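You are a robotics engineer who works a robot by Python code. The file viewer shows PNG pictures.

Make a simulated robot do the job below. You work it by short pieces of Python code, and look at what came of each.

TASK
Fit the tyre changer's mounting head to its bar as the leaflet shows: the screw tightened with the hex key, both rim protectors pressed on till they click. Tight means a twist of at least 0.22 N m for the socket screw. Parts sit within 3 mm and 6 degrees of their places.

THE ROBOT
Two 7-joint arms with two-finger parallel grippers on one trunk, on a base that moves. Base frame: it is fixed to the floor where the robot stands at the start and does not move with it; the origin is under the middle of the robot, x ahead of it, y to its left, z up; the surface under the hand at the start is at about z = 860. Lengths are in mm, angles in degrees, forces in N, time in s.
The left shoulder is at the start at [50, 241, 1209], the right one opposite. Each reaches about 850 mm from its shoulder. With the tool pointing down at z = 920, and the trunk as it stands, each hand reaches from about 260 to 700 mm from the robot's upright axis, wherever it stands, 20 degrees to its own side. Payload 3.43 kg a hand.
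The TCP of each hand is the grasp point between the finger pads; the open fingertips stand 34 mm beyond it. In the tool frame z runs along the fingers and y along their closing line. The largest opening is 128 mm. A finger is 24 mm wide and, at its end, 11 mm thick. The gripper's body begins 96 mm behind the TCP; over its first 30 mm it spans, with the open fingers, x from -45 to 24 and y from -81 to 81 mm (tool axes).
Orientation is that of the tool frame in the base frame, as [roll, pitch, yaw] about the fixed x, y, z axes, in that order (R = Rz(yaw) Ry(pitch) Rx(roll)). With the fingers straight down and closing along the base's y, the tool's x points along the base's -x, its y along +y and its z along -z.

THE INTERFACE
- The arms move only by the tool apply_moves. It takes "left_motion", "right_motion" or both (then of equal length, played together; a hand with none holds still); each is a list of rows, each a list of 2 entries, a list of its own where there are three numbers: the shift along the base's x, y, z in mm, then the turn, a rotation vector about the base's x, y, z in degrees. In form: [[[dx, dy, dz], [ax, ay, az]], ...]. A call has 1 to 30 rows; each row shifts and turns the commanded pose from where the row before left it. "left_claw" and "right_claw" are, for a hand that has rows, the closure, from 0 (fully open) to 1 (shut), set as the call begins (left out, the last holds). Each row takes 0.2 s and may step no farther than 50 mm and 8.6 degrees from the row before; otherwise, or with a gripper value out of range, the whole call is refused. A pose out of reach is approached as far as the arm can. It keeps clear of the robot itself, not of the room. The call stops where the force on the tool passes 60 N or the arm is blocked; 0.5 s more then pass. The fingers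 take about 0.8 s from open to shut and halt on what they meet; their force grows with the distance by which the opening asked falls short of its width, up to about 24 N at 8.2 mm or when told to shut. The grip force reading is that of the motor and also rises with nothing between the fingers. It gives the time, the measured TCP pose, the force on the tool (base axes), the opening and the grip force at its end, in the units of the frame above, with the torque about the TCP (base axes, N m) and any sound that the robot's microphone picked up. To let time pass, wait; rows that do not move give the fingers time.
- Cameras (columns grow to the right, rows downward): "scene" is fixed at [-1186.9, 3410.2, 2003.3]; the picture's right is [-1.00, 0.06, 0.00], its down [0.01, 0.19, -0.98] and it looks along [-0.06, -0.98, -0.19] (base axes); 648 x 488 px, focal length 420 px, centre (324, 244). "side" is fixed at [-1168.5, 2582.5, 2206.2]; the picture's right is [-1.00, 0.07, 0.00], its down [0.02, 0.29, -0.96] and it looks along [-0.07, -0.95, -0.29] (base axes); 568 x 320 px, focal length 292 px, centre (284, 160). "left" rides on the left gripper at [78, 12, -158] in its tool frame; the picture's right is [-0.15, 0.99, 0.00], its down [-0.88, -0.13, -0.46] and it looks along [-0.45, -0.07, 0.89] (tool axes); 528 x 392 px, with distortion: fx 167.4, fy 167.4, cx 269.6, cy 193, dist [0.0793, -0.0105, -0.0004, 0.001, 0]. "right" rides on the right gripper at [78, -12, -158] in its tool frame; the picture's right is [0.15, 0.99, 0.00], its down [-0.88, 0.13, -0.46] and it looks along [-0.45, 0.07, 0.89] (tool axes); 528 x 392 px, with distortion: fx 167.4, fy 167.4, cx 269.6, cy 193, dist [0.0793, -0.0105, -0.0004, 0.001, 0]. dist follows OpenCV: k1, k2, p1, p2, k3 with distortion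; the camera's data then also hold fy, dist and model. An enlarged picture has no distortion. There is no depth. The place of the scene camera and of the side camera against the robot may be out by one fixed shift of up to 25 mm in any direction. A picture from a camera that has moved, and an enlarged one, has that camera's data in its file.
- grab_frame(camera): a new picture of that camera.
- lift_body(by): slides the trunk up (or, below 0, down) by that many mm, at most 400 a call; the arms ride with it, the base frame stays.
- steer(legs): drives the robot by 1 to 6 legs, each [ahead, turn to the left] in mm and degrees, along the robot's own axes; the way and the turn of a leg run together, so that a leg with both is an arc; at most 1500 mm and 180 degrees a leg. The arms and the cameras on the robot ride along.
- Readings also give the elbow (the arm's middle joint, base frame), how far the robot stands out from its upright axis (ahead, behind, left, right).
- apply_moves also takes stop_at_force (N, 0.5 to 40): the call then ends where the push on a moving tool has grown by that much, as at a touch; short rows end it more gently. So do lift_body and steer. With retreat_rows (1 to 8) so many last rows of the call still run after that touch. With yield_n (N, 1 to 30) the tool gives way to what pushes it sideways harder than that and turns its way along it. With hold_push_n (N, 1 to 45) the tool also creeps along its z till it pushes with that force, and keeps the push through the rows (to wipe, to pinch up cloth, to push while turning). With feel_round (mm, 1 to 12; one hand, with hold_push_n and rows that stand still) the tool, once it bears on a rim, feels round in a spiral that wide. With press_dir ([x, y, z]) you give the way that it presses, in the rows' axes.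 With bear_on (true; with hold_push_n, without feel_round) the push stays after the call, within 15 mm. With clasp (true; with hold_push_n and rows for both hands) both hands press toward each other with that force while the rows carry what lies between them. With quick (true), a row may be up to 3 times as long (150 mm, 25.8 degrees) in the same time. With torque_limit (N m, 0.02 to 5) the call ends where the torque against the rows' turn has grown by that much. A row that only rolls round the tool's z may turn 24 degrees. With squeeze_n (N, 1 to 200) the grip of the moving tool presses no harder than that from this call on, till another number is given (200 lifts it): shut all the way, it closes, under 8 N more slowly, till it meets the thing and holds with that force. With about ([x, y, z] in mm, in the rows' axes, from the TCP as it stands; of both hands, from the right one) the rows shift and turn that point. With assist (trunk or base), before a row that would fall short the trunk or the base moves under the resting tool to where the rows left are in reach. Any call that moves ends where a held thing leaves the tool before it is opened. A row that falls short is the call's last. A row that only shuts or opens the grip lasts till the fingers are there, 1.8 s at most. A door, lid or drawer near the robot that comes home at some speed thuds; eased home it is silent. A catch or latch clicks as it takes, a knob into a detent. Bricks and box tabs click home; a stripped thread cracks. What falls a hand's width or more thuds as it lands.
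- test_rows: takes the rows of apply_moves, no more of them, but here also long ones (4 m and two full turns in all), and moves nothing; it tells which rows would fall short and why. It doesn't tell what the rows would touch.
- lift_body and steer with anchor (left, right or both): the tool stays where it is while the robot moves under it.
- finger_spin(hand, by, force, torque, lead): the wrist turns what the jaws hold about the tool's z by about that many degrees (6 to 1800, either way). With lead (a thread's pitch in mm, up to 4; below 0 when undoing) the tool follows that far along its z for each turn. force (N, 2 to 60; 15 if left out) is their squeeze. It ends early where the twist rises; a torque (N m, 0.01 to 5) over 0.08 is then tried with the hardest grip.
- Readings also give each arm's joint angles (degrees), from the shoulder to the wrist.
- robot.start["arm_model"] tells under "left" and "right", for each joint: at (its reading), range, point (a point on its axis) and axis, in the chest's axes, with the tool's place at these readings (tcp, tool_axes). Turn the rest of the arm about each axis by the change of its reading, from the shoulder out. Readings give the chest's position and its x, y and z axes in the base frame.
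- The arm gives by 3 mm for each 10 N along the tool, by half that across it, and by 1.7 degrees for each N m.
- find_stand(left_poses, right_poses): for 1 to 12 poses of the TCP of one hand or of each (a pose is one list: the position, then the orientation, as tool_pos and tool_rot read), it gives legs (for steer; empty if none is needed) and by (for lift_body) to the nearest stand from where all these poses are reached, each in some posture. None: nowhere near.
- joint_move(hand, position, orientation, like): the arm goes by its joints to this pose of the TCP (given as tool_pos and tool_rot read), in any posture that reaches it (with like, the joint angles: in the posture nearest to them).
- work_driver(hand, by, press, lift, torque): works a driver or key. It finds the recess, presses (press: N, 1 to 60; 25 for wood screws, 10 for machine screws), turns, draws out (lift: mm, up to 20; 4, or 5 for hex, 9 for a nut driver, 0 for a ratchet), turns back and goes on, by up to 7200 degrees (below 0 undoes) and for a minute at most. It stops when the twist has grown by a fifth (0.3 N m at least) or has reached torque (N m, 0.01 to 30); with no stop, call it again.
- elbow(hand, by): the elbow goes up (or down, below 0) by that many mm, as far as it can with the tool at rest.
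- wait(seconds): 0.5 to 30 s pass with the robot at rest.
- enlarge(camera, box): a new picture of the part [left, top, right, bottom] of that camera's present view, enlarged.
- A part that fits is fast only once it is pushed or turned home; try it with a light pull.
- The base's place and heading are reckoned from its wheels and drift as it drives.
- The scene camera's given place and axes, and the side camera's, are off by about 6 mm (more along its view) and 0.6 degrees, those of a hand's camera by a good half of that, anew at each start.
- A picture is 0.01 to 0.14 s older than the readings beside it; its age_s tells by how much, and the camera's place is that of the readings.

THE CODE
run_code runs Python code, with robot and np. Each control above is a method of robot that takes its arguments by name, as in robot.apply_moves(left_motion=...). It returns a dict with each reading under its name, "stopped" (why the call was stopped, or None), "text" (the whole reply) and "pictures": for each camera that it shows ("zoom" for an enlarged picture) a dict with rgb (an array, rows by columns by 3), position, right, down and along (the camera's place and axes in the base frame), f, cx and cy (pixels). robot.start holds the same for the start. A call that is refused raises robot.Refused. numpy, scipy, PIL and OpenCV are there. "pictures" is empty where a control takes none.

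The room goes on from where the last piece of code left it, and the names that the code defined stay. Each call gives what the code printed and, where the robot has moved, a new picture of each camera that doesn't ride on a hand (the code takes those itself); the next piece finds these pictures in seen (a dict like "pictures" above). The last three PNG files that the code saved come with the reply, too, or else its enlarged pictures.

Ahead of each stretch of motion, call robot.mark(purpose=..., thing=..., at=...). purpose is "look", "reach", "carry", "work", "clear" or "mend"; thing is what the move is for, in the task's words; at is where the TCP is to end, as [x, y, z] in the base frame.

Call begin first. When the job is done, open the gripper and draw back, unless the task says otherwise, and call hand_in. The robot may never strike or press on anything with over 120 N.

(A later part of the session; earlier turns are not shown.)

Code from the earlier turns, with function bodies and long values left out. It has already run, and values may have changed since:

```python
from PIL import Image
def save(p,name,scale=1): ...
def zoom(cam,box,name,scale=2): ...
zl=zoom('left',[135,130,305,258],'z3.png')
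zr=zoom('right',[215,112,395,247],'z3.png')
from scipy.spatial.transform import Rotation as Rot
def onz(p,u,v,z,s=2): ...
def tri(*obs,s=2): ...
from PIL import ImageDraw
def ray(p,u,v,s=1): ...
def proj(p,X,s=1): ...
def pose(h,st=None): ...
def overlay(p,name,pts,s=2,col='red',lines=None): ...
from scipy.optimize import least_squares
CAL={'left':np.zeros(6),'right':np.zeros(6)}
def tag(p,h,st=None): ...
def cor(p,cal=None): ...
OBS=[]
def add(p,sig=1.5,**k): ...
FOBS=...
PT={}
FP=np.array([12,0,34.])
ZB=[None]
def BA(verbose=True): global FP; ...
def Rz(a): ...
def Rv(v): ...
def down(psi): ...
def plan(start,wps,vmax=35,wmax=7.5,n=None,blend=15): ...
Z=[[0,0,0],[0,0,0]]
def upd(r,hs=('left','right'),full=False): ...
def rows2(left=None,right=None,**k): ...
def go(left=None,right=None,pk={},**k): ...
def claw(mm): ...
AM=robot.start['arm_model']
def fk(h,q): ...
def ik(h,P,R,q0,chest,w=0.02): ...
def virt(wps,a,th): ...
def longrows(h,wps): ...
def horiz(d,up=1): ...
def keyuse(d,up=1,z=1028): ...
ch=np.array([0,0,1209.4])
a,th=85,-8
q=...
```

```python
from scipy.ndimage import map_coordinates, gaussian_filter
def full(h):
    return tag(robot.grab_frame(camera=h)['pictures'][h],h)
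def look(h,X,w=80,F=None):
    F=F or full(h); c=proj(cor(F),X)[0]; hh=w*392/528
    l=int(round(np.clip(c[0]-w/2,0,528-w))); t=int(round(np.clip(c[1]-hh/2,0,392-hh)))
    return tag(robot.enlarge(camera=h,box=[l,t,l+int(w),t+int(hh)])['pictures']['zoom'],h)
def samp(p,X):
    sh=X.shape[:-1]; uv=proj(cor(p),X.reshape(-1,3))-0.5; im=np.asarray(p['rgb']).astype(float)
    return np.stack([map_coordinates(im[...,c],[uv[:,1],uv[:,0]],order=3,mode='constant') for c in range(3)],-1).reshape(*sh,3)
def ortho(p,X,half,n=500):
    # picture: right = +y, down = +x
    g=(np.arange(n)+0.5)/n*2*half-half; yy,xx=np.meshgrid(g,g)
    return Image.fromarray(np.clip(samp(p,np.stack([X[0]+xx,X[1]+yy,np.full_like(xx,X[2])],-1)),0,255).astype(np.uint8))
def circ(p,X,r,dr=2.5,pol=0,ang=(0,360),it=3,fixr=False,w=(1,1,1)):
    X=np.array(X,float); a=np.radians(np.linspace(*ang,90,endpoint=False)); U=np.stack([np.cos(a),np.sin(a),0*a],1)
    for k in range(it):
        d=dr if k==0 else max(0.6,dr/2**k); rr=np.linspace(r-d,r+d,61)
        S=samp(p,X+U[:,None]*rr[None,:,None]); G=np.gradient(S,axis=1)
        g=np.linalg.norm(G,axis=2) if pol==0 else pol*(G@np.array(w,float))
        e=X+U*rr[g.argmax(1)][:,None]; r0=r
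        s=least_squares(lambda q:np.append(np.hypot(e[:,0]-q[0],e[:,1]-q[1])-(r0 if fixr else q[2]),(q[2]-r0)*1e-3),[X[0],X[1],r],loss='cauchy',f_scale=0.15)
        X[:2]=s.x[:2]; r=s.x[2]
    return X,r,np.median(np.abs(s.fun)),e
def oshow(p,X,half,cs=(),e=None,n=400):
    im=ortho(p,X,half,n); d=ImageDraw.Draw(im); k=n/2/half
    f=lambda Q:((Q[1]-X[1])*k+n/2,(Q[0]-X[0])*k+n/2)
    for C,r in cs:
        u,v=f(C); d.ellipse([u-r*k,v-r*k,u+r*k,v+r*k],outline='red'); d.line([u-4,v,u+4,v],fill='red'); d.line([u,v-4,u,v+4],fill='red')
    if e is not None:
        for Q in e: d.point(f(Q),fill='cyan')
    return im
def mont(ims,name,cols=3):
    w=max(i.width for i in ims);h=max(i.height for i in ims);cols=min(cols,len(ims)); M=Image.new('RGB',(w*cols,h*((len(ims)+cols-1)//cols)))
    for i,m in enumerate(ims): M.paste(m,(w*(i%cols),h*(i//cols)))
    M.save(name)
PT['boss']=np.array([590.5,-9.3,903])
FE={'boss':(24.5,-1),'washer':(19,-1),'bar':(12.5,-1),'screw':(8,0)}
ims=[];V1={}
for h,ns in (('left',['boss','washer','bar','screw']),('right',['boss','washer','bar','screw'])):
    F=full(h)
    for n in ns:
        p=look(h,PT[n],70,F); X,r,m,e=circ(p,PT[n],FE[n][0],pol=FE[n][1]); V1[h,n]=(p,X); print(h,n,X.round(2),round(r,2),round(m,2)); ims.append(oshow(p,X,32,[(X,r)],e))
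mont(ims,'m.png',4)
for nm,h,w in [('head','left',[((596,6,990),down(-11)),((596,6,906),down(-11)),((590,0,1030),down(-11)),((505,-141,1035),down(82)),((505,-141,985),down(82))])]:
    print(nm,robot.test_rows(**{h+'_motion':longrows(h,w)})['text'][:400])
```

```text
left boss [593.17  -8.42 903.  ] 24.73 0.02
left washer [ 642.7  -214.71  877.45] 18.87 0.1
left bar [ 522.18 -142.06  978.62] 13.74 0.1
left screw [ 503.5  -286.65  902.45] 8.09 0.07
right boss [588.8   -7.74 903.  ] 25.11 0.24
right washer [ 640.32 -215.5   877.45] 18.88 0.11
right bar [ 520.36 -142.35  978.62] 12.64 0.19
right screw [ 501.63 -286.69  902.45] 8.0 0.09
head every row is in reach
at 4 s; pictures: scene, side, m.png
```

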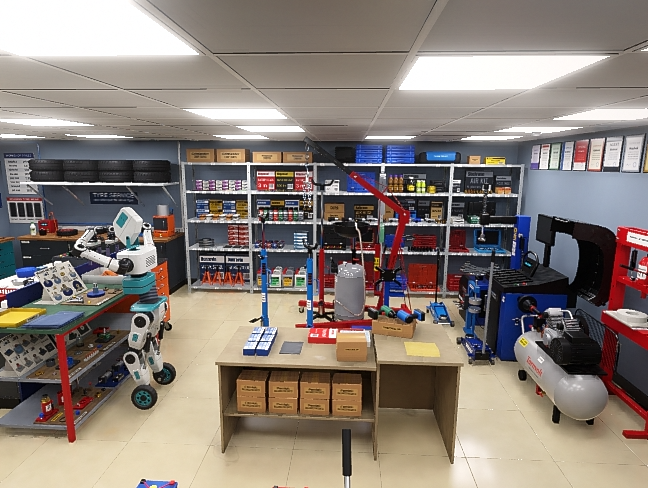

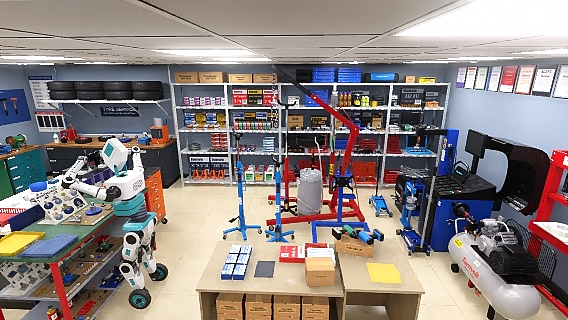

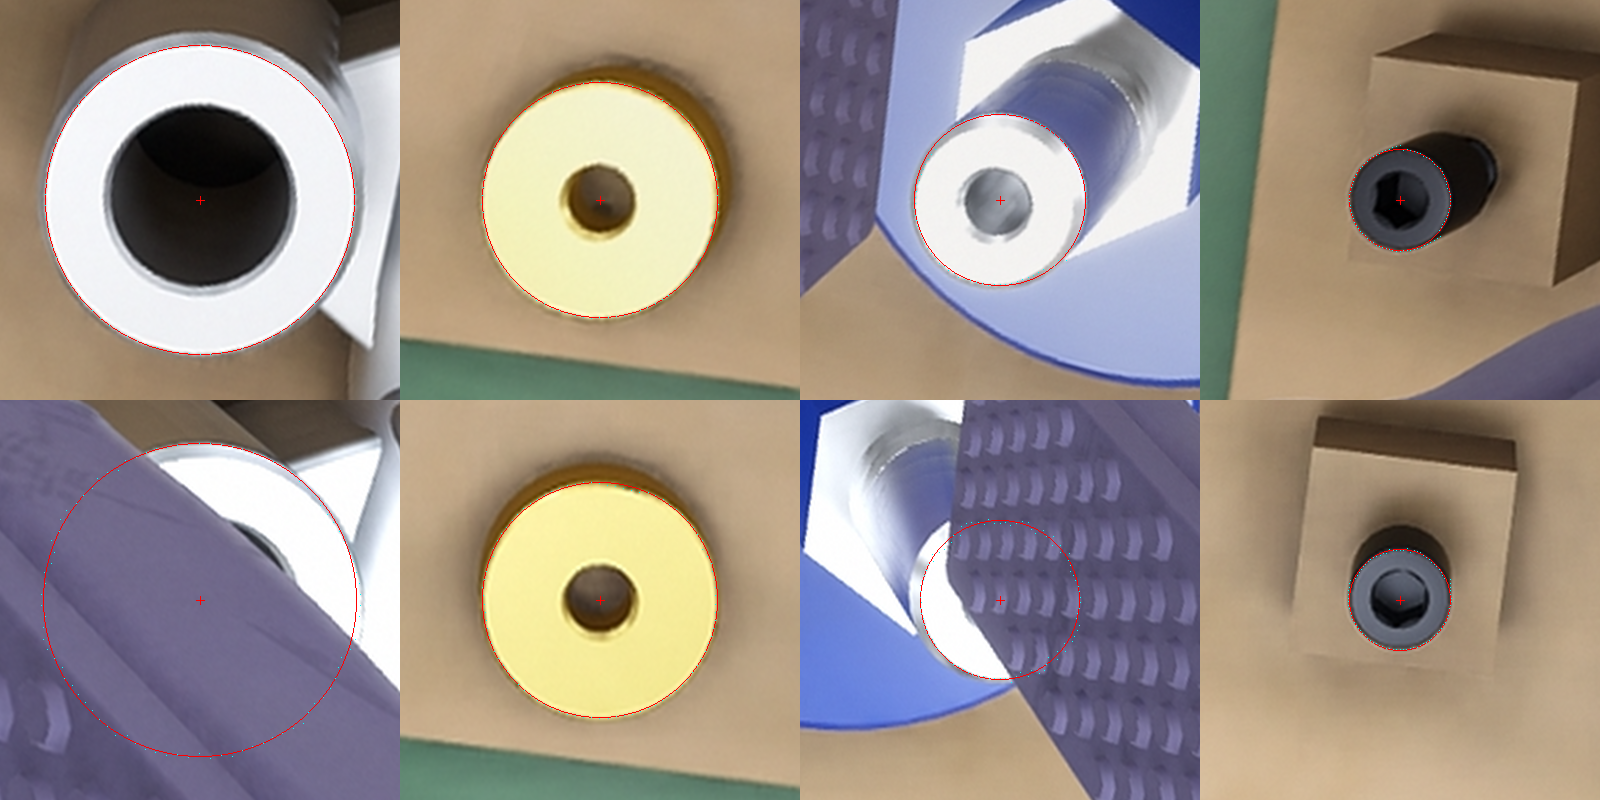

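```python
def addX(p,n,X,sig=1.0):
    u,v=proj(cor(p),X,2)[0]; OBS.append((p,n,u,v,sig))
for k in [('left','boss'),('left','washer'),('left','screw'),('right','washer'),('right','screw')]: addX(V1[k][0],k[1],V1[k][1])
addX(V1['left','bar'][0],'bar',V1['left','bar'][1]+[0.3,-0.2,0],2)
robot.mark(purpose='reach',thing='mounting head',at=[594,5,908])
r=go(left=[((594,5.3,985),down(-10))],left_claw=claw(106))
def survey(h,ns,w=90,half=32):
    F=full(h); ims=[]; V={}
    for n in ns:
        p=look(h,PT[n],w,F); X,r,m,e=circ(p,PT[n],FE[n][0],pol=FE[n][1],**(FE[n][2] if len(FE[n])>2 else {})); V[n]=(p,X); print(h,n,X.round(2),round(r,2),round(m,2)); ims.append(oshow(p,X,min(half,max(14,FE[n][0]*1.6)),[(X,r)],e))
    mont(ims,'m.png',4); save(F,'f.png',2); return V
FE.update(stud1=(3.2,-1),stud2=(3.2,-1),pfar=(7.5,-1),pnear=(7.5,-1)); PT['stud1']=np.array([571.5,40.5,905]); PT['pnear']=onz(cor(zl),883,261,884)
V2=survey('left',['boss','washer','bar','screw','stud1','stud2','pfar','pnear'])
ph=look('left',PT['boss']+[0,25,-10],150); save(ph,'h.png',2)
```

```text
clock: 6.5
left_tool_pos: [596.2, 4.6, 984.0]
left_tool_rot: [179.9, -0.1, 169.7]
left_contact_force: [0.4, 1.1, -0.6]
left_torque: [0.0, -0.03, -0.03]
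left_opening: 106.1
left_gripper_force: 0.0
left_joint angles: [95.7, 16.2, -97.2, 74.2, 96.8, -86.3, 53.5]
left joints allow a turn about the tool's z of: [220.0, -120.0]
stops so far: 1
left boss [592.79  -9.3  903.  ] 24.86 0.02
left washer [ 642.49 -214.53  877.45] 19.04 0.13
left bar [ 521.66 -142.26  978.62] 14.07 0.04
left screw [ 502.36 -286.31  902.45] 8.13 0.05
left stud1 [571.59  40.95 905.  ] 3.61 0.09
left stud2 [638.23  28.03 905.91] 3.66 0.1
left pfar [672.03 -83.52 883.07] 10.5 0.03
left pnear [480.95  64.61 884.  ] 8.78 0.17
at 7 s; pictures: scene, side, m.png, f.png, h.png
```

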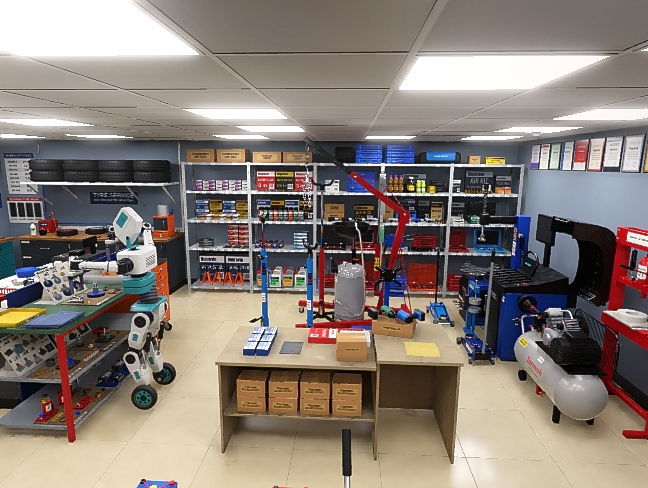

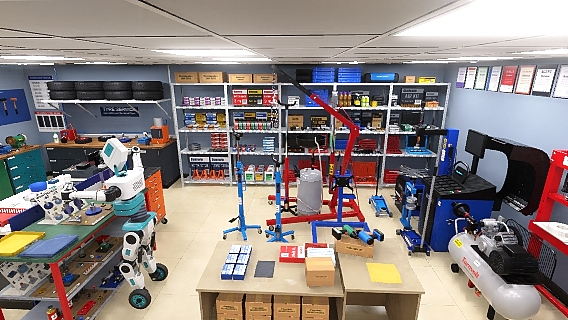

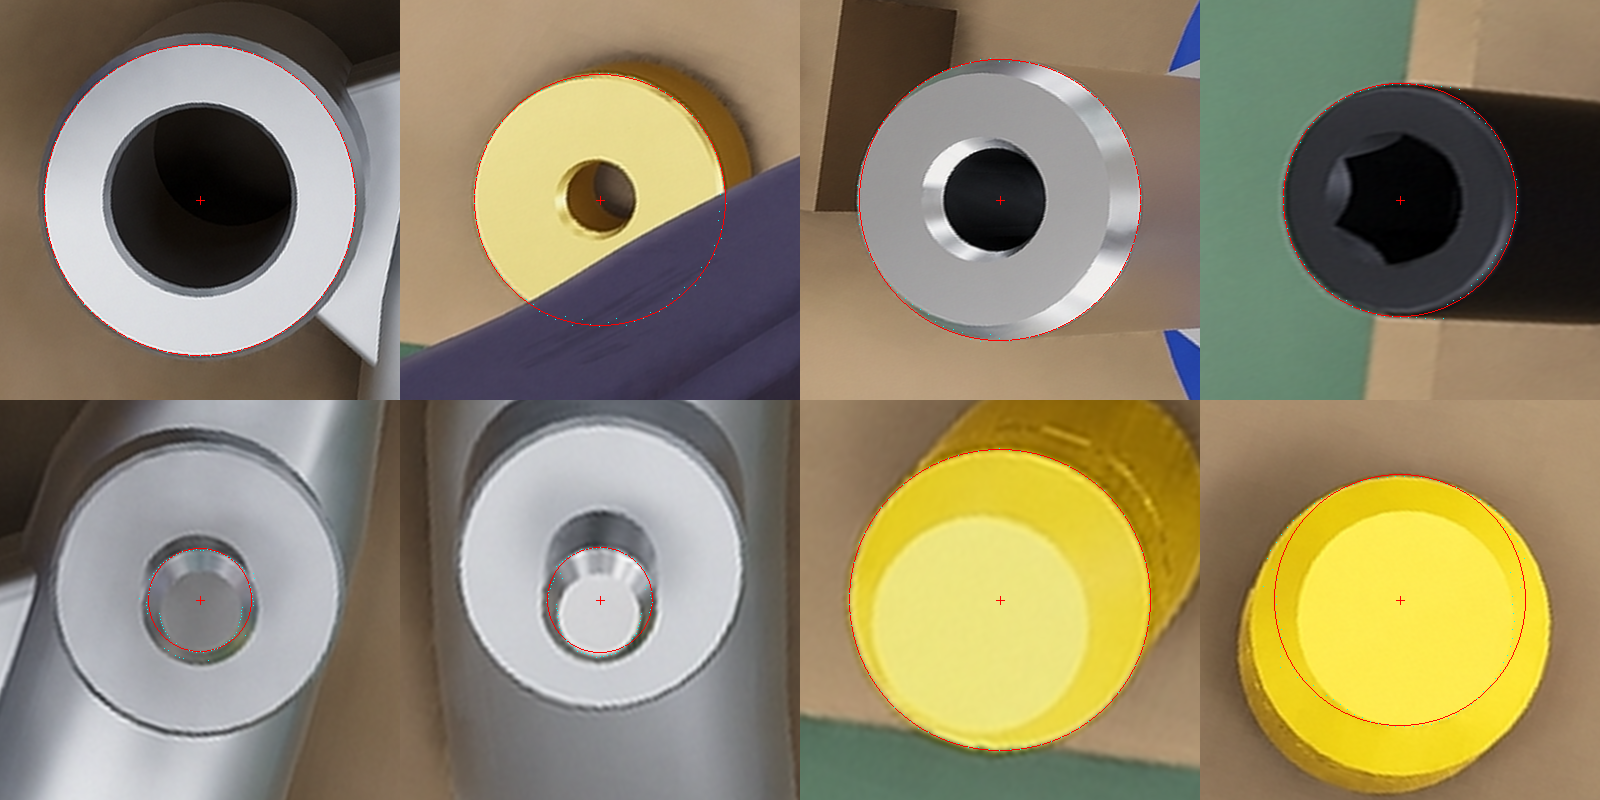

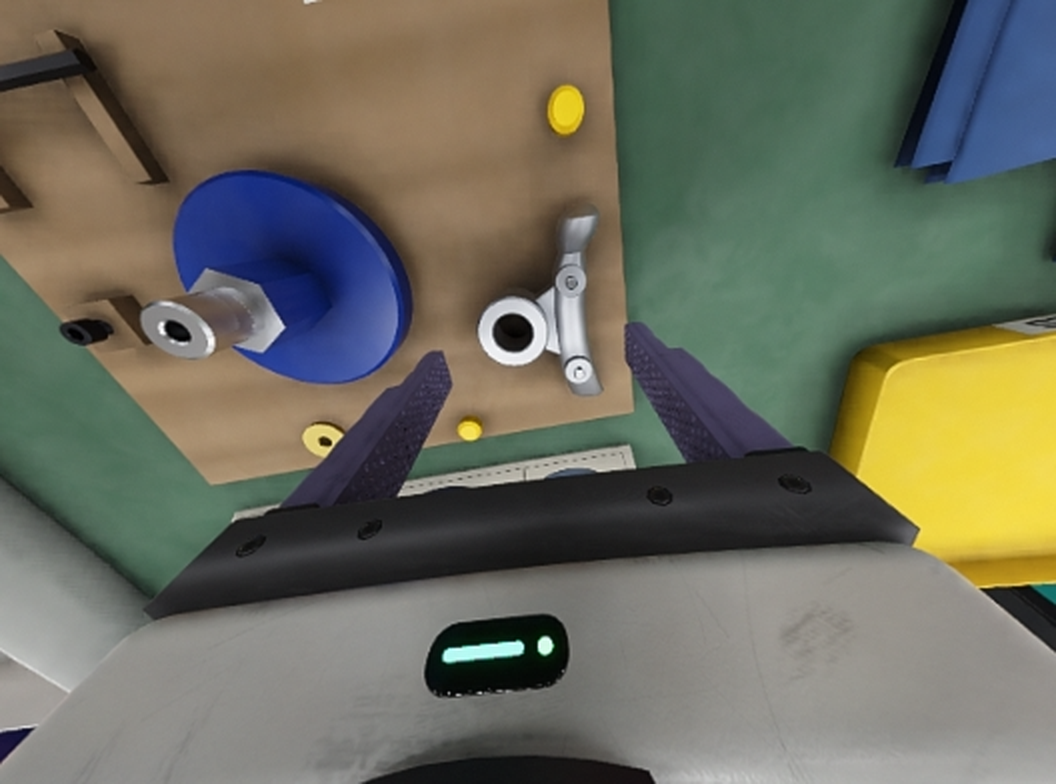

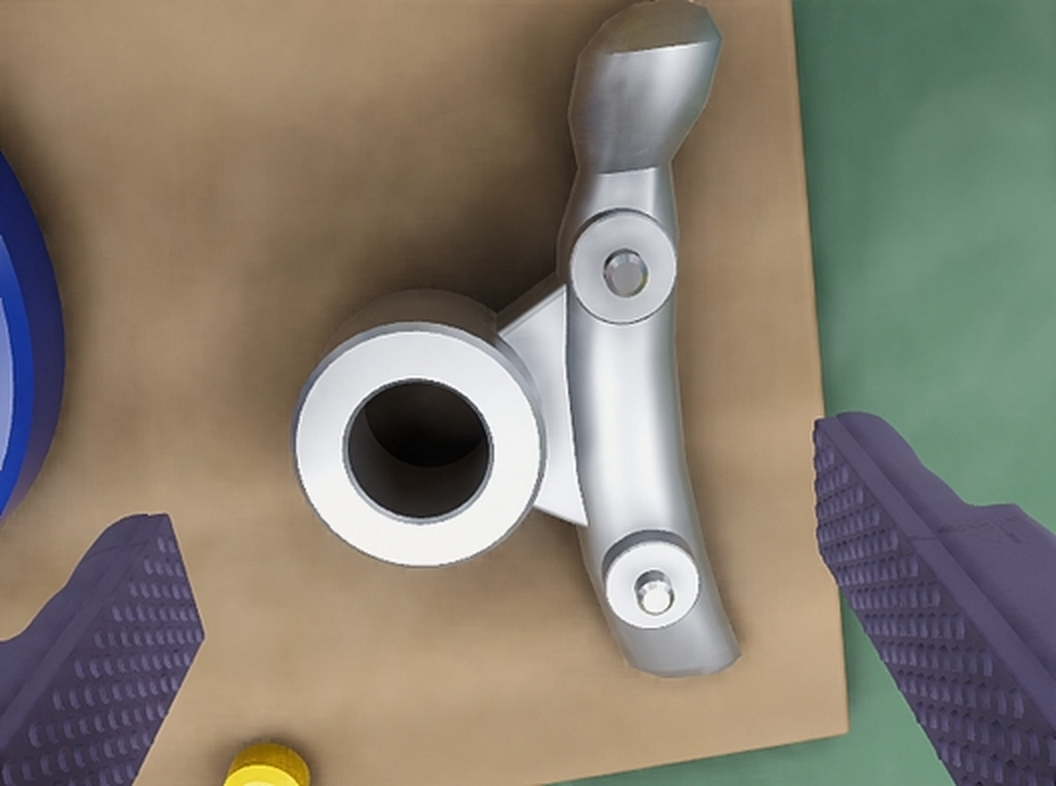

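```python
VN={}
def cor(p,cal=None,vn=None):
    if 'hand' not in p or p.get('cor'): return p
    c=(cal or CAL)[p['hand']]
    B=np.stack([p['right'],p['down'],p['along']],1)
    B2=B@Rv(c[3:]); pos=np.array(p['position'])+B@c[:3]
    vn=VN if vn is None else vn
    e=vn.get((p['hand'],tuple(p['t'])))
    if e is not None:
        E=Rv(e[3:]); B2=E@B2; pos=E@(pos-p['t'])+p['t']+e[:3]
    if p['clock']==0 and 'odo' in vn:
        o=vn['odo']; E=Rz(o[2]); B2=E@B2; pos=E@pos+[o[0],o[1],0]
    q=dict(p); q['position']=pos; q['right'],q['down'],q['along']=B2.T; q['cor']=True
    return q
def BA(verbose=True,show=None):
    global FP
    names=sorted({o[1] for o in OBS}); views=sorted({(o[0]['hand'],tuple(o[0]['t'])) for o in OBS})
    for n in names:
        if n not in PT:
            o=[o for o in OBS if o[1]==n]; PT[n]=onz(cor(o[0][0]),o[0][2],o[0][3],900)
    k0=15+3*len(names)
    x0=np.concatenate([CAL['left'],CAL['right'],FP]+[PT[n] for n in names]+[VN.get('odo',np.zeros(3))]+[VN.get(v,np.zeros(6)) for v in views])
    P0={n:PT[n].copy() for n in names}
    def unp(x):
        vn={v:x[k0+3+6*i:k0+9+6*i] for i,v in enumerate(views)}; vn['odo']=x[k0:k0+3]; return vn
    def res(x):
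        cal={'left':x[:6],'right':x[6:12]}; fp=x[12:15]; P={n:x[15+3*i:18+3*i] for i,n in enumerate(names)}; vn=unp(x)
        r=[];cache={}
        for p,n,u,v,s in OBS:
            if id(p) not in cache: cache[id(p)]=cor(p,cal,vn)
            r+=list((proj(cache[id(p)],P[n],2)[0]-(u,v))/s)
        for p,sx,sy,u,v in FOBS:
            X=p['R']@np.array([sx*fp[0],sy*(p['open']/2+fp[1]),fp[2]])+p['t']
            r+=list((proj(cor(p,cal,{}),X,2)[0]-(u,v))/2.5)
        for c in cal.values(): r+=list(c[:3]/3)+list(c[3:]/0.35)
        r+=list((fp-[12,0,34])/[1,1.5,0.7])
        zb=np.mean([P[n][2] for n in ('c1','c2','c3','c4')])
        r+=[(P[n][2]-zb)/0.3 for n in ('c1','c2','c3','c4','l1','l2','l3','l4')]
        if ZB[0]: r.append((zb-ZB[0])/0.3)
        zs=np.mean([P[n][2] for n in ('r1','r2','r3','s1','s2','s3','s4')]); r+=[(P[n][2]-zs)/0.3 for n in ('r1','r2','r3','s1','s2','s3','s4')]
        r+=[(P[n][2]-P0[n][2])/100 for n in names]
        r+=list(vn['odo']/[1,1,0.2])
        for v in views: r+=list(vn[v]/[.25,.25,.25,.06,.06,.06])
        return np.array(r)
    s=least_squares(res,x0,loss='soft_l1',f_scale=2,max_nfev=15); x=s.x
    sd=np.sqrt(np.diag(np.linalg.inv(s.jac.T@s.jac)))
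    CAL['left']=x[:6];CAL['right']=x[6:12];FP=x[12:15]; VN.update(unp(x))
    for i,n in enumerate(names): PT[n]=x[15+3*i:18+3*i]
    print('L',x[:6].round(2),sd[:6].round(2));print('R',x[6:12].round(2),sd[6:12].round(2));print('FP',FP.round(2),'rms',np.sqrt(np.mean(s.fun**2)).round(2))
    for i,n in enumerate(names):
        if show is None or n in show: print(n,PT[n].round(2),sd[15+3*i:18+3*i].round(1))
    if verbose:
        for k,v in VN.items(): print(k[0],np.round(k[1]) if k!='odo' else '',v.round(2))
    for i,o in enumerate(OBS):
        e=s.fun[2*i:2*i+2]
        if np.abs(e).max()>2.5: print('outl',i,o[0]['hand'],o[0]['clock'],o[1],e.round(1))
for n in ('boss','washer','screw'): addX(V2[n][0],n,V2[n][1])
ims=[]
for n,X0,r0,pol in (('bar',V2['bar'][1]+[0,-1.5,0],12.6,0),('pfar',V2['pfar'][1]+[1.7,-1.3,0],7.5,0),('pnear',V2['pnear'][1]+[1.4,0.4,0],7.5,0),('stud2',V2['stud2'][1]+[0.9,0,0],2.8,0),('stud1',V2['stud1'][1]+[0.9,0,0],2.8,0)):
    p=V2[n][0]; X,r_,m,e=circ(p,X0,r0,dr=0.6,pol=pol); print(n,X.round(2),r_,m); ims.append(oshow(p,X,r0*1.6,[(X,r_)],e)); addX(p,n,X)
add(zl,pnear=(884,259)); add(zr,pnear=(854,442))
add(ph,2,c3=(848,733))
FOBS+= [(ph,-1,-1,205,635),(ph,1,-1,167,513),(ph,-1,1,817,550),(ph,1,1,814,419)]
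mont(ims,'m.png',5)
import time; t0=time.time(); BA(show=['bar','boss','c1','pfar','pnear','screw','washer','stud1','stud2','eight','s1']); print(time.time()-t0)
ortho(ph,np.array([594,15,885.]),80,800).save('o.png')
```

```text
bar [ 521.6  -143.9   978.62] 12.641239045984552 0.020870819573294952
pfar [673.79 -84.92 883.07] 7.592317045463921 0.04066472874813076
pnear [482.27  65.   884.  ] 7.556987587079611 0.019532959000827077
stud2 [639.29  27.96 905.91] 2.887212652631143 0.02095546975372331
stud1 [572.42  41.02 905.  ] 2.8477595063764563 0.02150782611611346
L [3.63 1.31 2.82 0.11 0.09 0.16] [0.41 0.57 2.02 0.13 0.09 0.08]
R [-0.19 -0.98 -1.02  0.04  0.16  0.09] [0.59 0.61 2.01 0.14 0.14 0.09]
FP [11.91  1.39 34.33] rms 1.05
bar [ 520.83 -142.79  979.32] [0.9 0.5 1.9]
boss [590.92  -9.23 903.13] [1.1 0.5 2.5]
c1 [ 337.48 -309.19  872.71] [1.1 1.1 2.3]
eight [ 383.24 -224.97  893.34] [1.  0.7 2.1]
pfar [671.25 -84.06 883.26] [1.4 0.7 2.4]
pnear [480.5   64.12 883.92] [1.  0.5 2.5]
s1 [ 373.14 -190.27  884.48] [1.  0.6 2.1]
screw [ 501.56 -286.15  902.61] [1.  0.7 2. ]
stud1 [570.88  40.63 904.85] [1.1 0.4 2.6]
stud2 [636.16  28.   906.12] [1.5 0.5 2.6]
washer [ 640.73 -214.63  877.08] [1.2 0.7 2.1]
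left [ 370.   45. 1224.] [ 0.09  0.09  0.13  0.05 -0.14 -0.02]
left [ 434.   -0. 1224.] [-0.07 -0.09 -0.08  0.02  0.09 -0.04]
left [596.   5. 984.] [-0.85  0.03 -0.7  -0.05  0.19  0.1 ]
right [ 375. -231. 1192.] [-0.   -0.05  0.02 -0.01 -0.01 -0.02]
right [ 408. -274. 1192.] [ 0.01  0.07  0.02  0.05 -0.02  0.03]
o  [ 0.13  0.05 -0.01]
outl 41 right 0.0 stud2 [-0.2  2.8]
outl 53 left 6.5 washer [-4.3 -0. ]
outl 57 left 6.5 pnear [-2.5 -0.3]
outl 58 left 6.5 stud2 [-0.  -5.5]
2.0125811100006104
at 7 s; pictures: m.png, o.png
```

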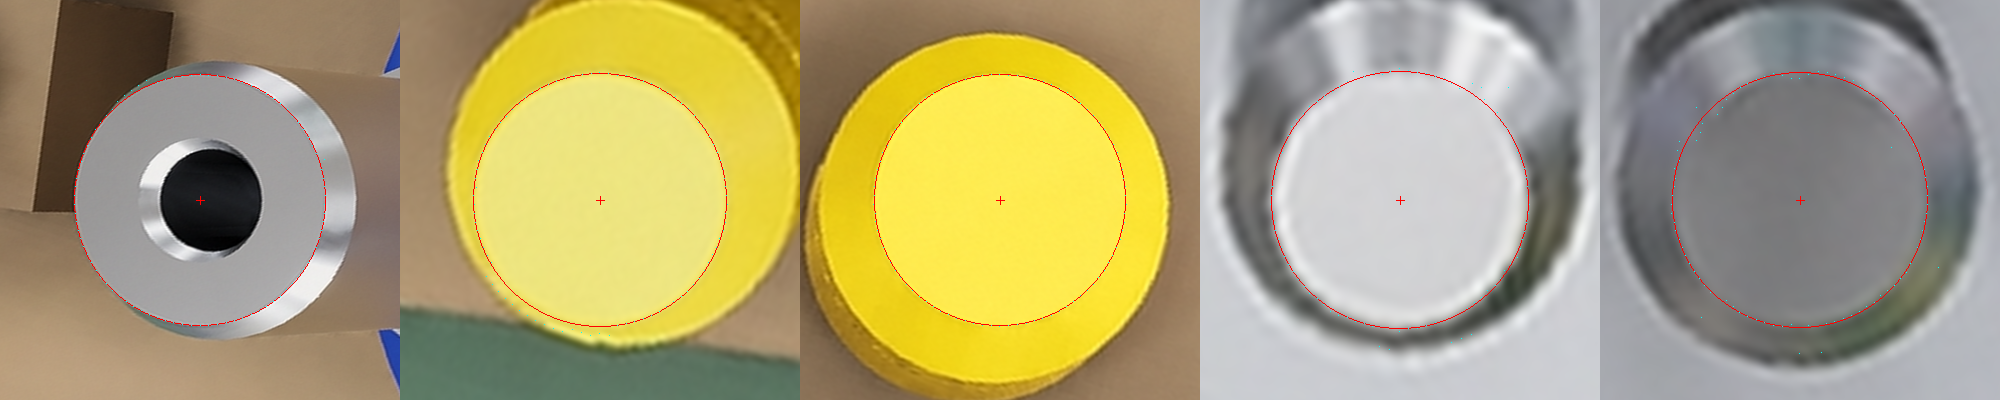

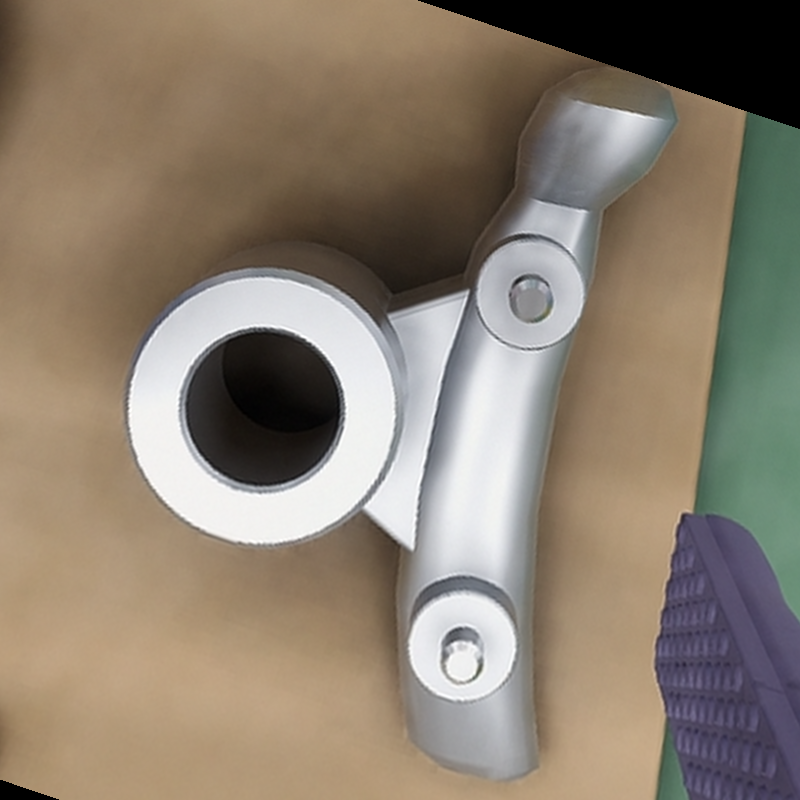

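```python
_ls=least_squares
class S_: pass
def gn(res,x0,it=6,c=2.5):
    x=x0.copy()
    for k in range(it):
        r=res(x); J=np.stack([(res(x+1e-3*np.eye(len(x))[i])-r)/1e-3 for i in range(len(x))],1)
        dx=np.zeros(len(x)); w=np.ones(len(r))
        for j in range(8):
            dx=-np.linalg.lstsq(J*w[:,None],r*w,rcond=None)[0]; w=1/(1+((r+J@dx)/c)**2)**0.25
        x+=dx
        if np.abs(dx).max()<0.02: break
    s=S_(); s.x=x; s.fun=res(x); s.jac=J*w[:,None]; return s
def least_squares(f,x0,**k):
    return gn(f,np.array(x0)) if k.get('max_nfev')==15 else _ls(f,x0,**k)
SH=['bar','boss','c1','pfar','pnear','screw','washer','stud1','stud2','eight','s1']
BA(show=SH)
```

```text
L [ 3.41  0.98  2.47 -0.13  0.16  0.2 ] [0.36 0.45 1.81 0.09 0.09 0.07]
R [ 0.11 -1.99 -0.94 -0.26  0.07  0.1 ] [0.51 0.51 1.8  0.1  0.12 0.08]
FP [11.85  1.27 33.87] rms 0.75
bar [ 521.94 -142.57  980.22] [0.7 0.4 1.7]
boss [591.94  -9.08 906.23] [0.8 0.4 2.2]
c1 [ 339.26 -308.91  872.72] [1.  1.  2.1]
eight [ 385.13 -224.87  893.44] [0.8 0.6 1.9]
pfar [673.32 -84.53 884.62] [1.1 0.7 2.1]
pnear [482.17  64.36 882.98] [0.8 0.4 2.1]
s1 [ 375.15 -190.14  884.58] [0.8 0.6 1.9]
screw [ 503.25 -286.61  902.93] [0.8 0.5 1.8]
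stud1 [571.85  40.42 907.63] [0.8 0.4 2.3]
stud2 [639.29  27.63 905.88] [1.1 0.4 2.4]
washer [ 643.38 -215.5   877.12] [0.9 0.6 1.8]
left [ 370.   45. 1224.] [ 0.14  0.1   0.15  0.02 -0.07 -0.01]
left [ 434.   -0. 1224.] [-0.14 -0.16 -0.13  0.02  0.04 -0.06]
left [596.   5. 984.] [ 0.02  0.01 -0.07 -0.06  0.03  0.12]
right [ 375. -231. 1192.] [-0.08 -0.04  0.01 -0.02  0.02  0.  ]
right [ 408. -274. 1192.] [ 0.06  0.08  0.04  0.02 -0.03 -0.01]
o  [ 1.1   1.1  -0.13]
at 7 s; pictures: none, as the robot has not moved
```

```python
r=go(left=[((595,4.9,911),down(-12.4))],pk=dict(vmax=22))
FE.update(bar=(12.6,0,dict(dr=1)),stud1=(2.85,0,dict(dr=0.7)),stud2=(2.85,0,dict(dr=0.7)),pfar=(7.55,0,dict(dr=1.3)),pnear=(7.55,0,dict(dr=1.3)),boss=(24.6,-1,dict(dr=1.5)))
V3=survey('left',['boss','washer','bar','stud1','stud2','pfar','pnear'],w=120)
```

```text
clock: 8.2
left_tool_pos: [593.9, 5.7, 909.4]
left_tool_rot: [-179.8, 0.0, 167.8]
left_contact_force: [-0.5, -0.3, 0.2]
left_torque: [0.02, -0.03, 0.0]
left_opening: 106.1
left_gripper_force: 0.0
left_joint angles: [89.3, 15.8, -100.8, 73.5, 92.7, -79.2, 51.7]
left joints allow a turn about the tool's z of: [220.0, -120.0]
stops so far: 1
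left boss [593.04  -9.47 906.23] 25.86 0.07
left washer [ 645.73 -216.61  877.12] 18.74 0.33
left bar [ 522.01 -142.52  980.22] 10.45 0.01
left stud1 [572.69  40.34 907.63] 3.65 0.11
left stud2 [640.27  27.9  905.88] 2.76 0.19
left pfar [671.64 -84.1  884.62] 8.1 0.2
left pnear [482.12  64.55 882.98] 7.72 0.02
at 8 s; pictures: scene, side, m.png, f.png
```

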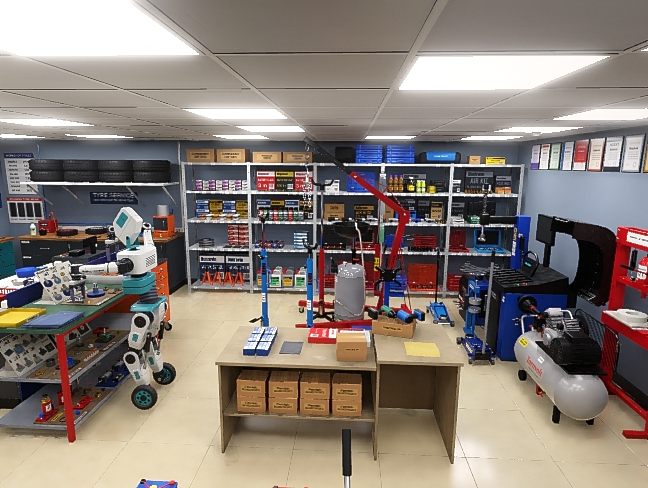

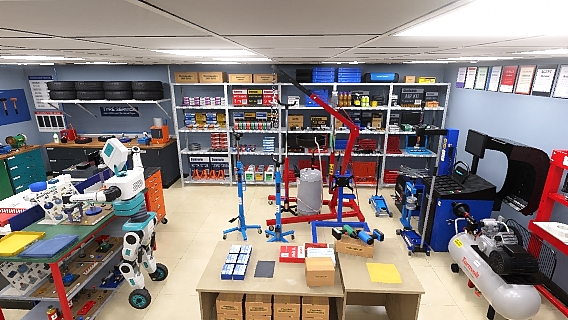

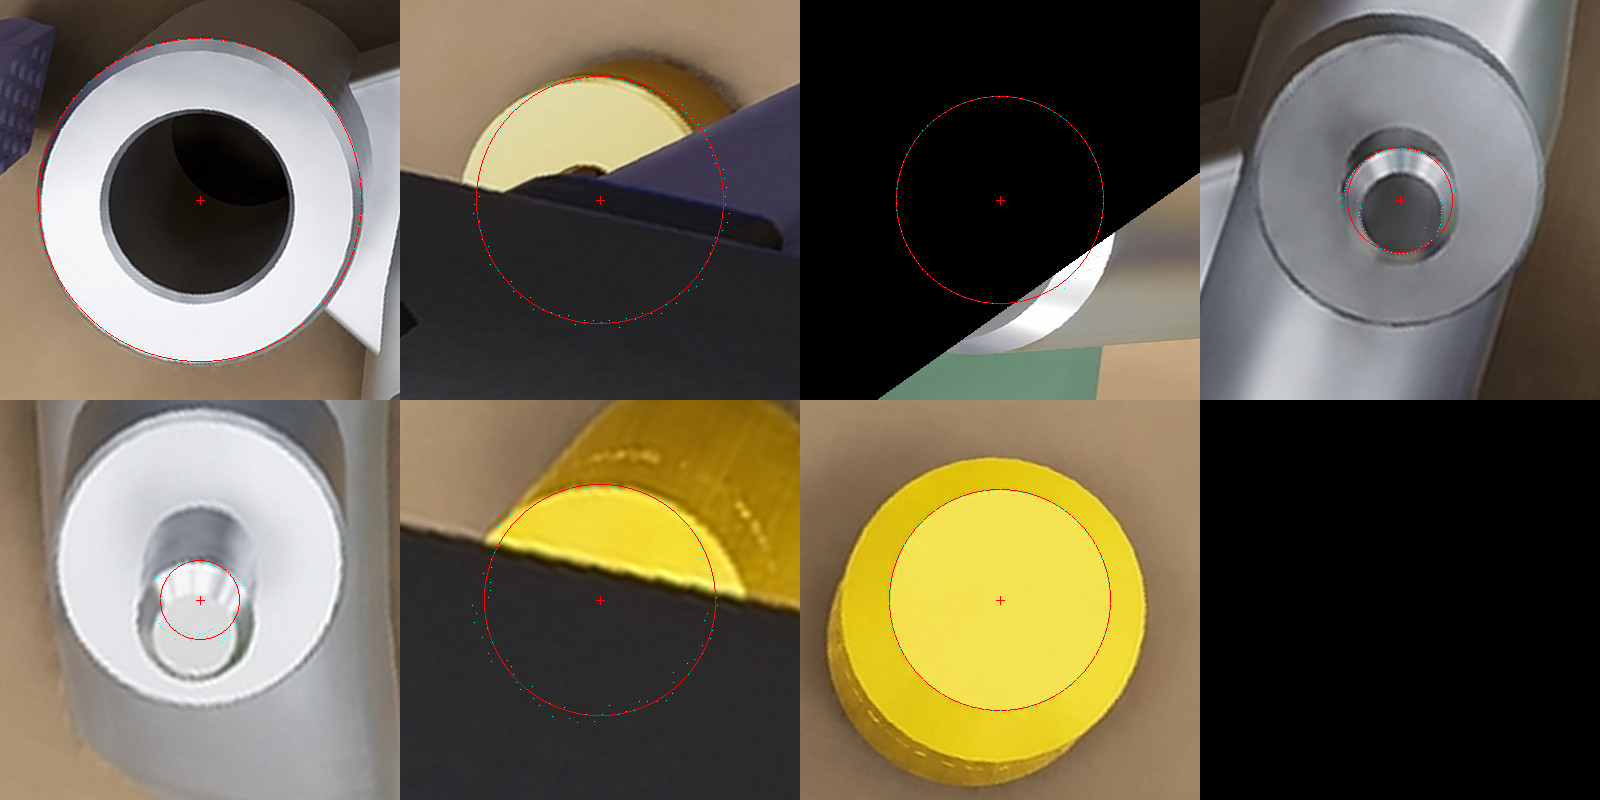

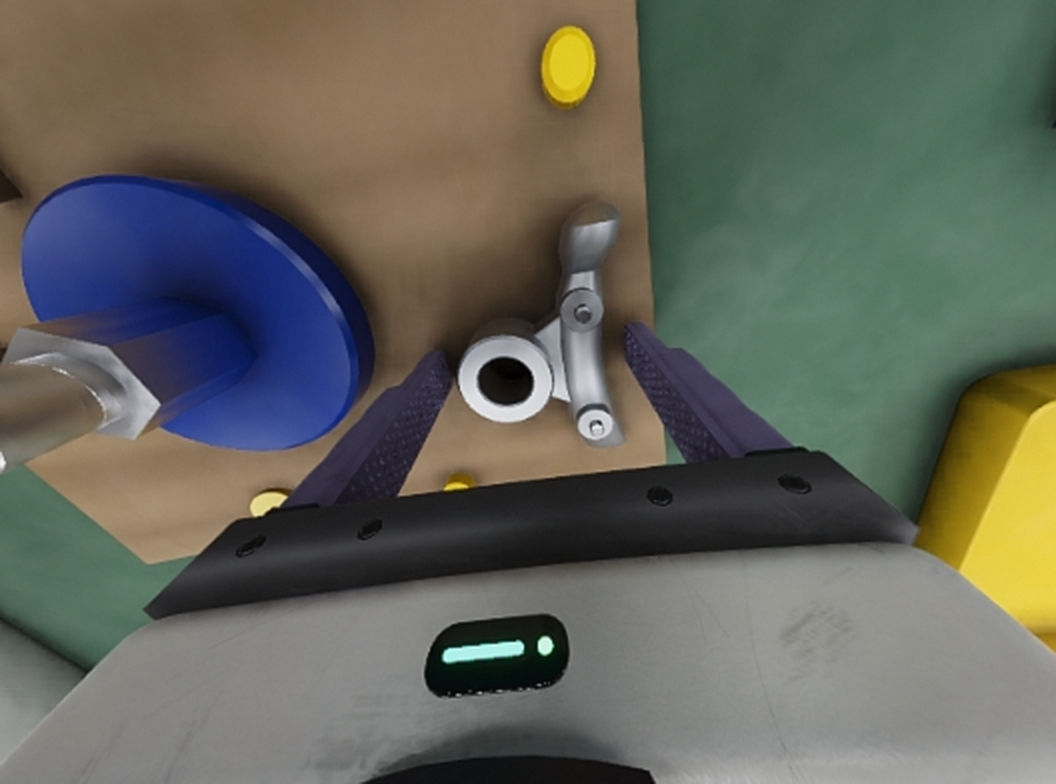

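```python
ims=[]
for n,X0,r0,pol in (('boss',V3['boss'][1]+[0.9,-0.4,0],24.9,-1),('pnear',V3['pnear'][1],7.7,0),('stud2',V3['stud2'][1]+[2.6,-0.4,0],2.85,0),('stud1',V3['stud1'][1]+[0.9,0,0],2.85,0)):
    p=V3[n][0]; X,r_,m,e=circ(p,X0,r0,dr=0.4,pol=pol,it=1); print(n,X.round(2),r_,m); ims.append(oshow(p,X,r0*1.6,[(X,r_)],e)); addX(p,n,X,1.5)
mont(ims,'m.png',4)
BA(show=SH)
r=upd(robot.apply_moves(left_motion=[Z],left_claw=1.0),['left'])
ph=look('left',PT['boss']+[0,20,-10],170); save(ph,'h.png',2)
```

```text
boss [594.12  -9.92 906.23] 24.937806398507906 0.02314538228000984
pnear [482.12  64.55 882.98] 7.717421250009315 0.0157720846140581
stud2 [642.93  27.53 905.88] 3.007327245613065 0.10279241758668167
stud1 [573.62  40.43 907.63] 2.8526789618619803 0.01741535460239696
L [ 3.16  0.24  3.17 -0.33  0.21  0.22] [0.31 0.42 1.81 0.07 0.07 0.07]
R [-0.52 -2.83 -0.04 -0.48  0.23  0.11] [0.48 0.49 1.79 0.09 0.11 0.08]
FP [11.82  0.97 33.77] rms 0.85
bar [ 522.52 -142.06  980.83] [0.7 0.4 1.7]
boss [591.82  -8.77 909.27] [0.8 0.4 2. ]
c1 [ 340.69 -307.41  874.5 ] [0.9 0.9 2. ]
eight [ 386.41 -224.13  894.24] [0.8 0.6 1.9]
pfar [673.36 -84.   886.54] [1.  0.6 2.1]
pnear [483.23  63.72 885.28] [0.7 0.4 2. ]
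s1 [ 376.47 -189.48  885.51] [0.8 0.5 1.8]
screw [ 504.29 -285.77  903.61] [0.8 0.5 1.7]
stud1 [571.94  40.12 910.5 ] [0.8 0.3 2.1]
stud2 [637.77  27.59 910.8 ] [1.  0.3 2. ]
washer [ 643.93 -214.62  878.63] [0.8 0.6 1.8]
left [ 370.   45. 1224.] [ 0.15  0.05  0.15  0.01 -0.05 -0.01]
left [ 434.   -0. 1224.] [-0.14 -0.11 -0.14  0.04  0.04 -0.06]
left [596.   5. 984.] [ 0.24 -0.02  0.77 -0.06  0.02  0.17]
right [ 375. -231. 1192.] [-0.07  0.01 -0.01 -0.01  0.02 -0.01]
right [ 408. -274. 1192.] [ 0.1   0.1   0.04  0.03 -0.04 -0.  ]
o  [ 1.43  1.14 -0.15]
left [594.   6. 909.] [-0.3  -0.04 -1.   -0.01 -0.02 -0.03]
outl 41 right 0.0 stud2 [0.9 2.9]
clock: 9.3
left_tool_pos: [593.9, 5.5, 909.4]
left_tool_rot: [-179.8, 0.0, 167.8]
left_contact_force: [-0.4, 1.5, -0.6]
left_mean force: [0.15, -0.1, 0.11]
left_torque: [0.02, -0.01, -0.03]
left_opening: 83.1
left_gripper_force: 23.8
left_joint angles: [89.3, 15.8, -100.8, 73.5, 92.7, -79.2, 51.7]
left joints allow a turn about the tool's z of: [220.0, -120.0]
stops so far: 1
at 9 s; pictures: scene, side, m.png, h.png
```

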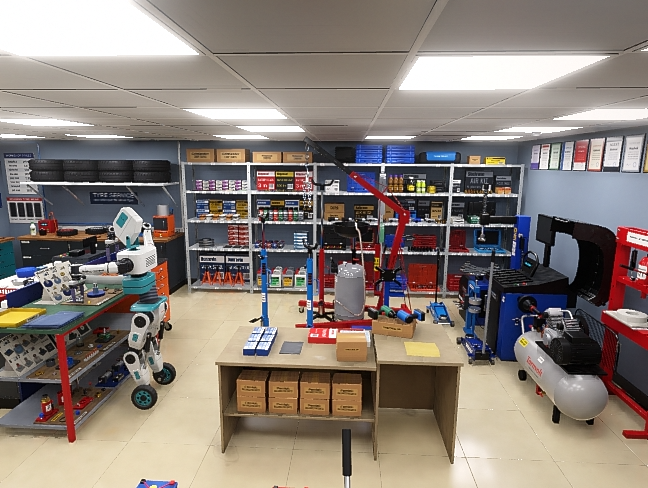

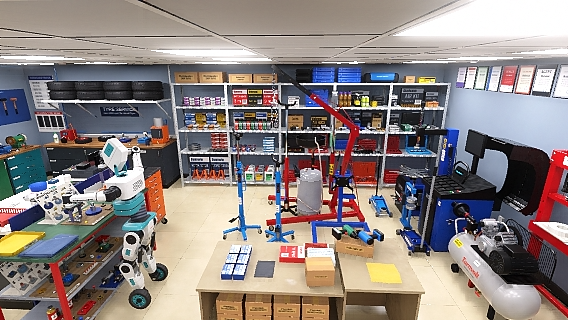

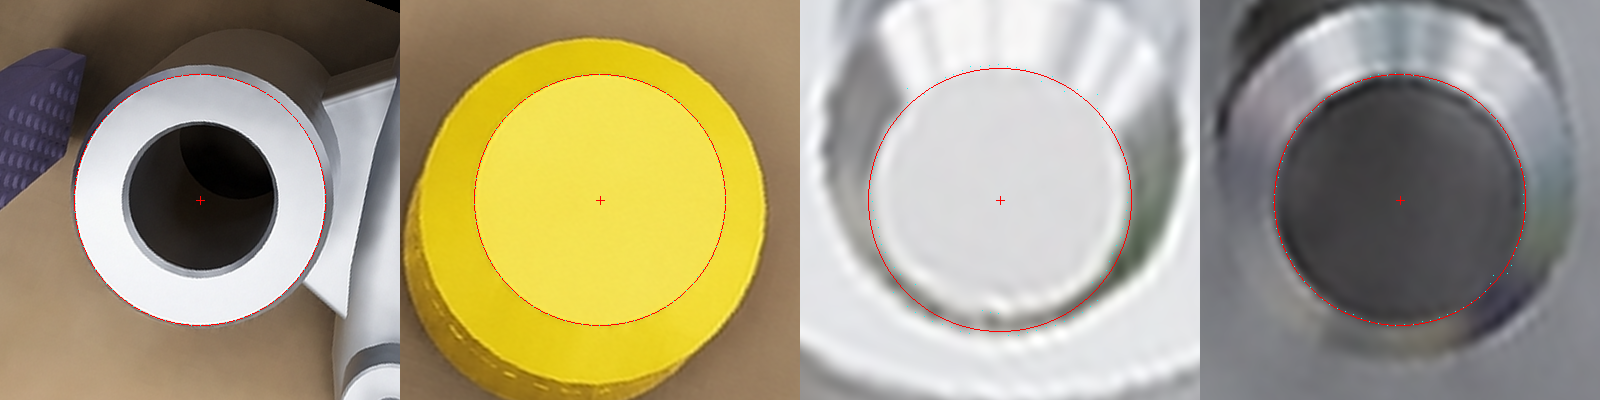

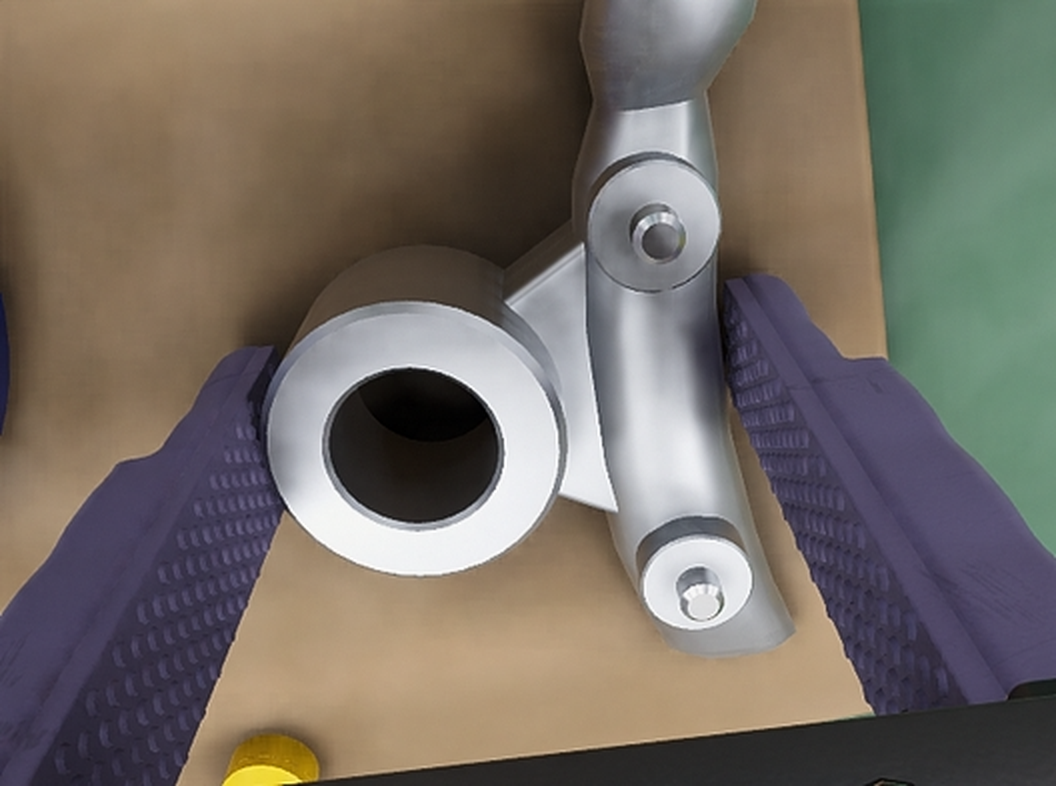

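```python
def intool(p,X):
    e=VN.get((p['hand'],tuple(p['t'])),np.zeros(6))
    return (Rv(e[3:])@p['R']).T@(np.array(X)-p['t']-e[:3])
def fromtool(p,x):
    e=VN.get((p['hand'],tuple(p['t'])),np.zeros(6))
    return Rv(e[3:])@p['R']@np.array(x,float)+p['t']+e[:3]
X,r_,m,e=circ(ph,onz(cor(ph),414,447,909.3),24.5,dr=0.8,pol=-1); print(X,r_,m); bossT=intool(ph,X); print(bossT)
ph0=ph
robot.mark(purpose='carry',thing='mounting head',at=[507,-140,985])
r=go(left=[((592,3,975),down(-12.4))],pk=dict(vmax=20))
t,R=pose('left'); ph=look('left',R@bossT+t+[0,20,-10],170); save(ph,'h.png',2)
X,r_,m,e=circ(ph,R@bossT+t,24.5,dr=0.8,pol=-1); print(intool(ph,X),r_,m)
z=zoom('scene',[62,268,122,304],'z1.png')
```

```text
[591.92192238  -8.94403606 909.3       ] 24.364269987089166 0.03925115092613751
[ -1.11897847 -14.53540965   0.15073897]
clock: 11.0
left_tool_pos: [591.5, 5.8, 976.4]
left_tool_rot: [-179.8, 0.1, 167.8]
left_contact_force: [-0.7, -0.5, -10.5]
left_torque: [-0.16, -0.01, -0.01]
left_opening: 81.5
left_gripper_force: 19.6
left_joint angles: [95.7, 16.9, -98.0, 76.1, 96.7, -85.0, 52.7]
left joints allow a turn about the tool's z of: [220.0, -120.0]
stops so far: 1
[ -0.86019941 -13.84062179   0.14786203] 24.725321966931613 0.3300915595241918
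10.80 times; it has an f, cx and cy of its own
at 11 s; pictures: scene, side, h.png, z1.png
```

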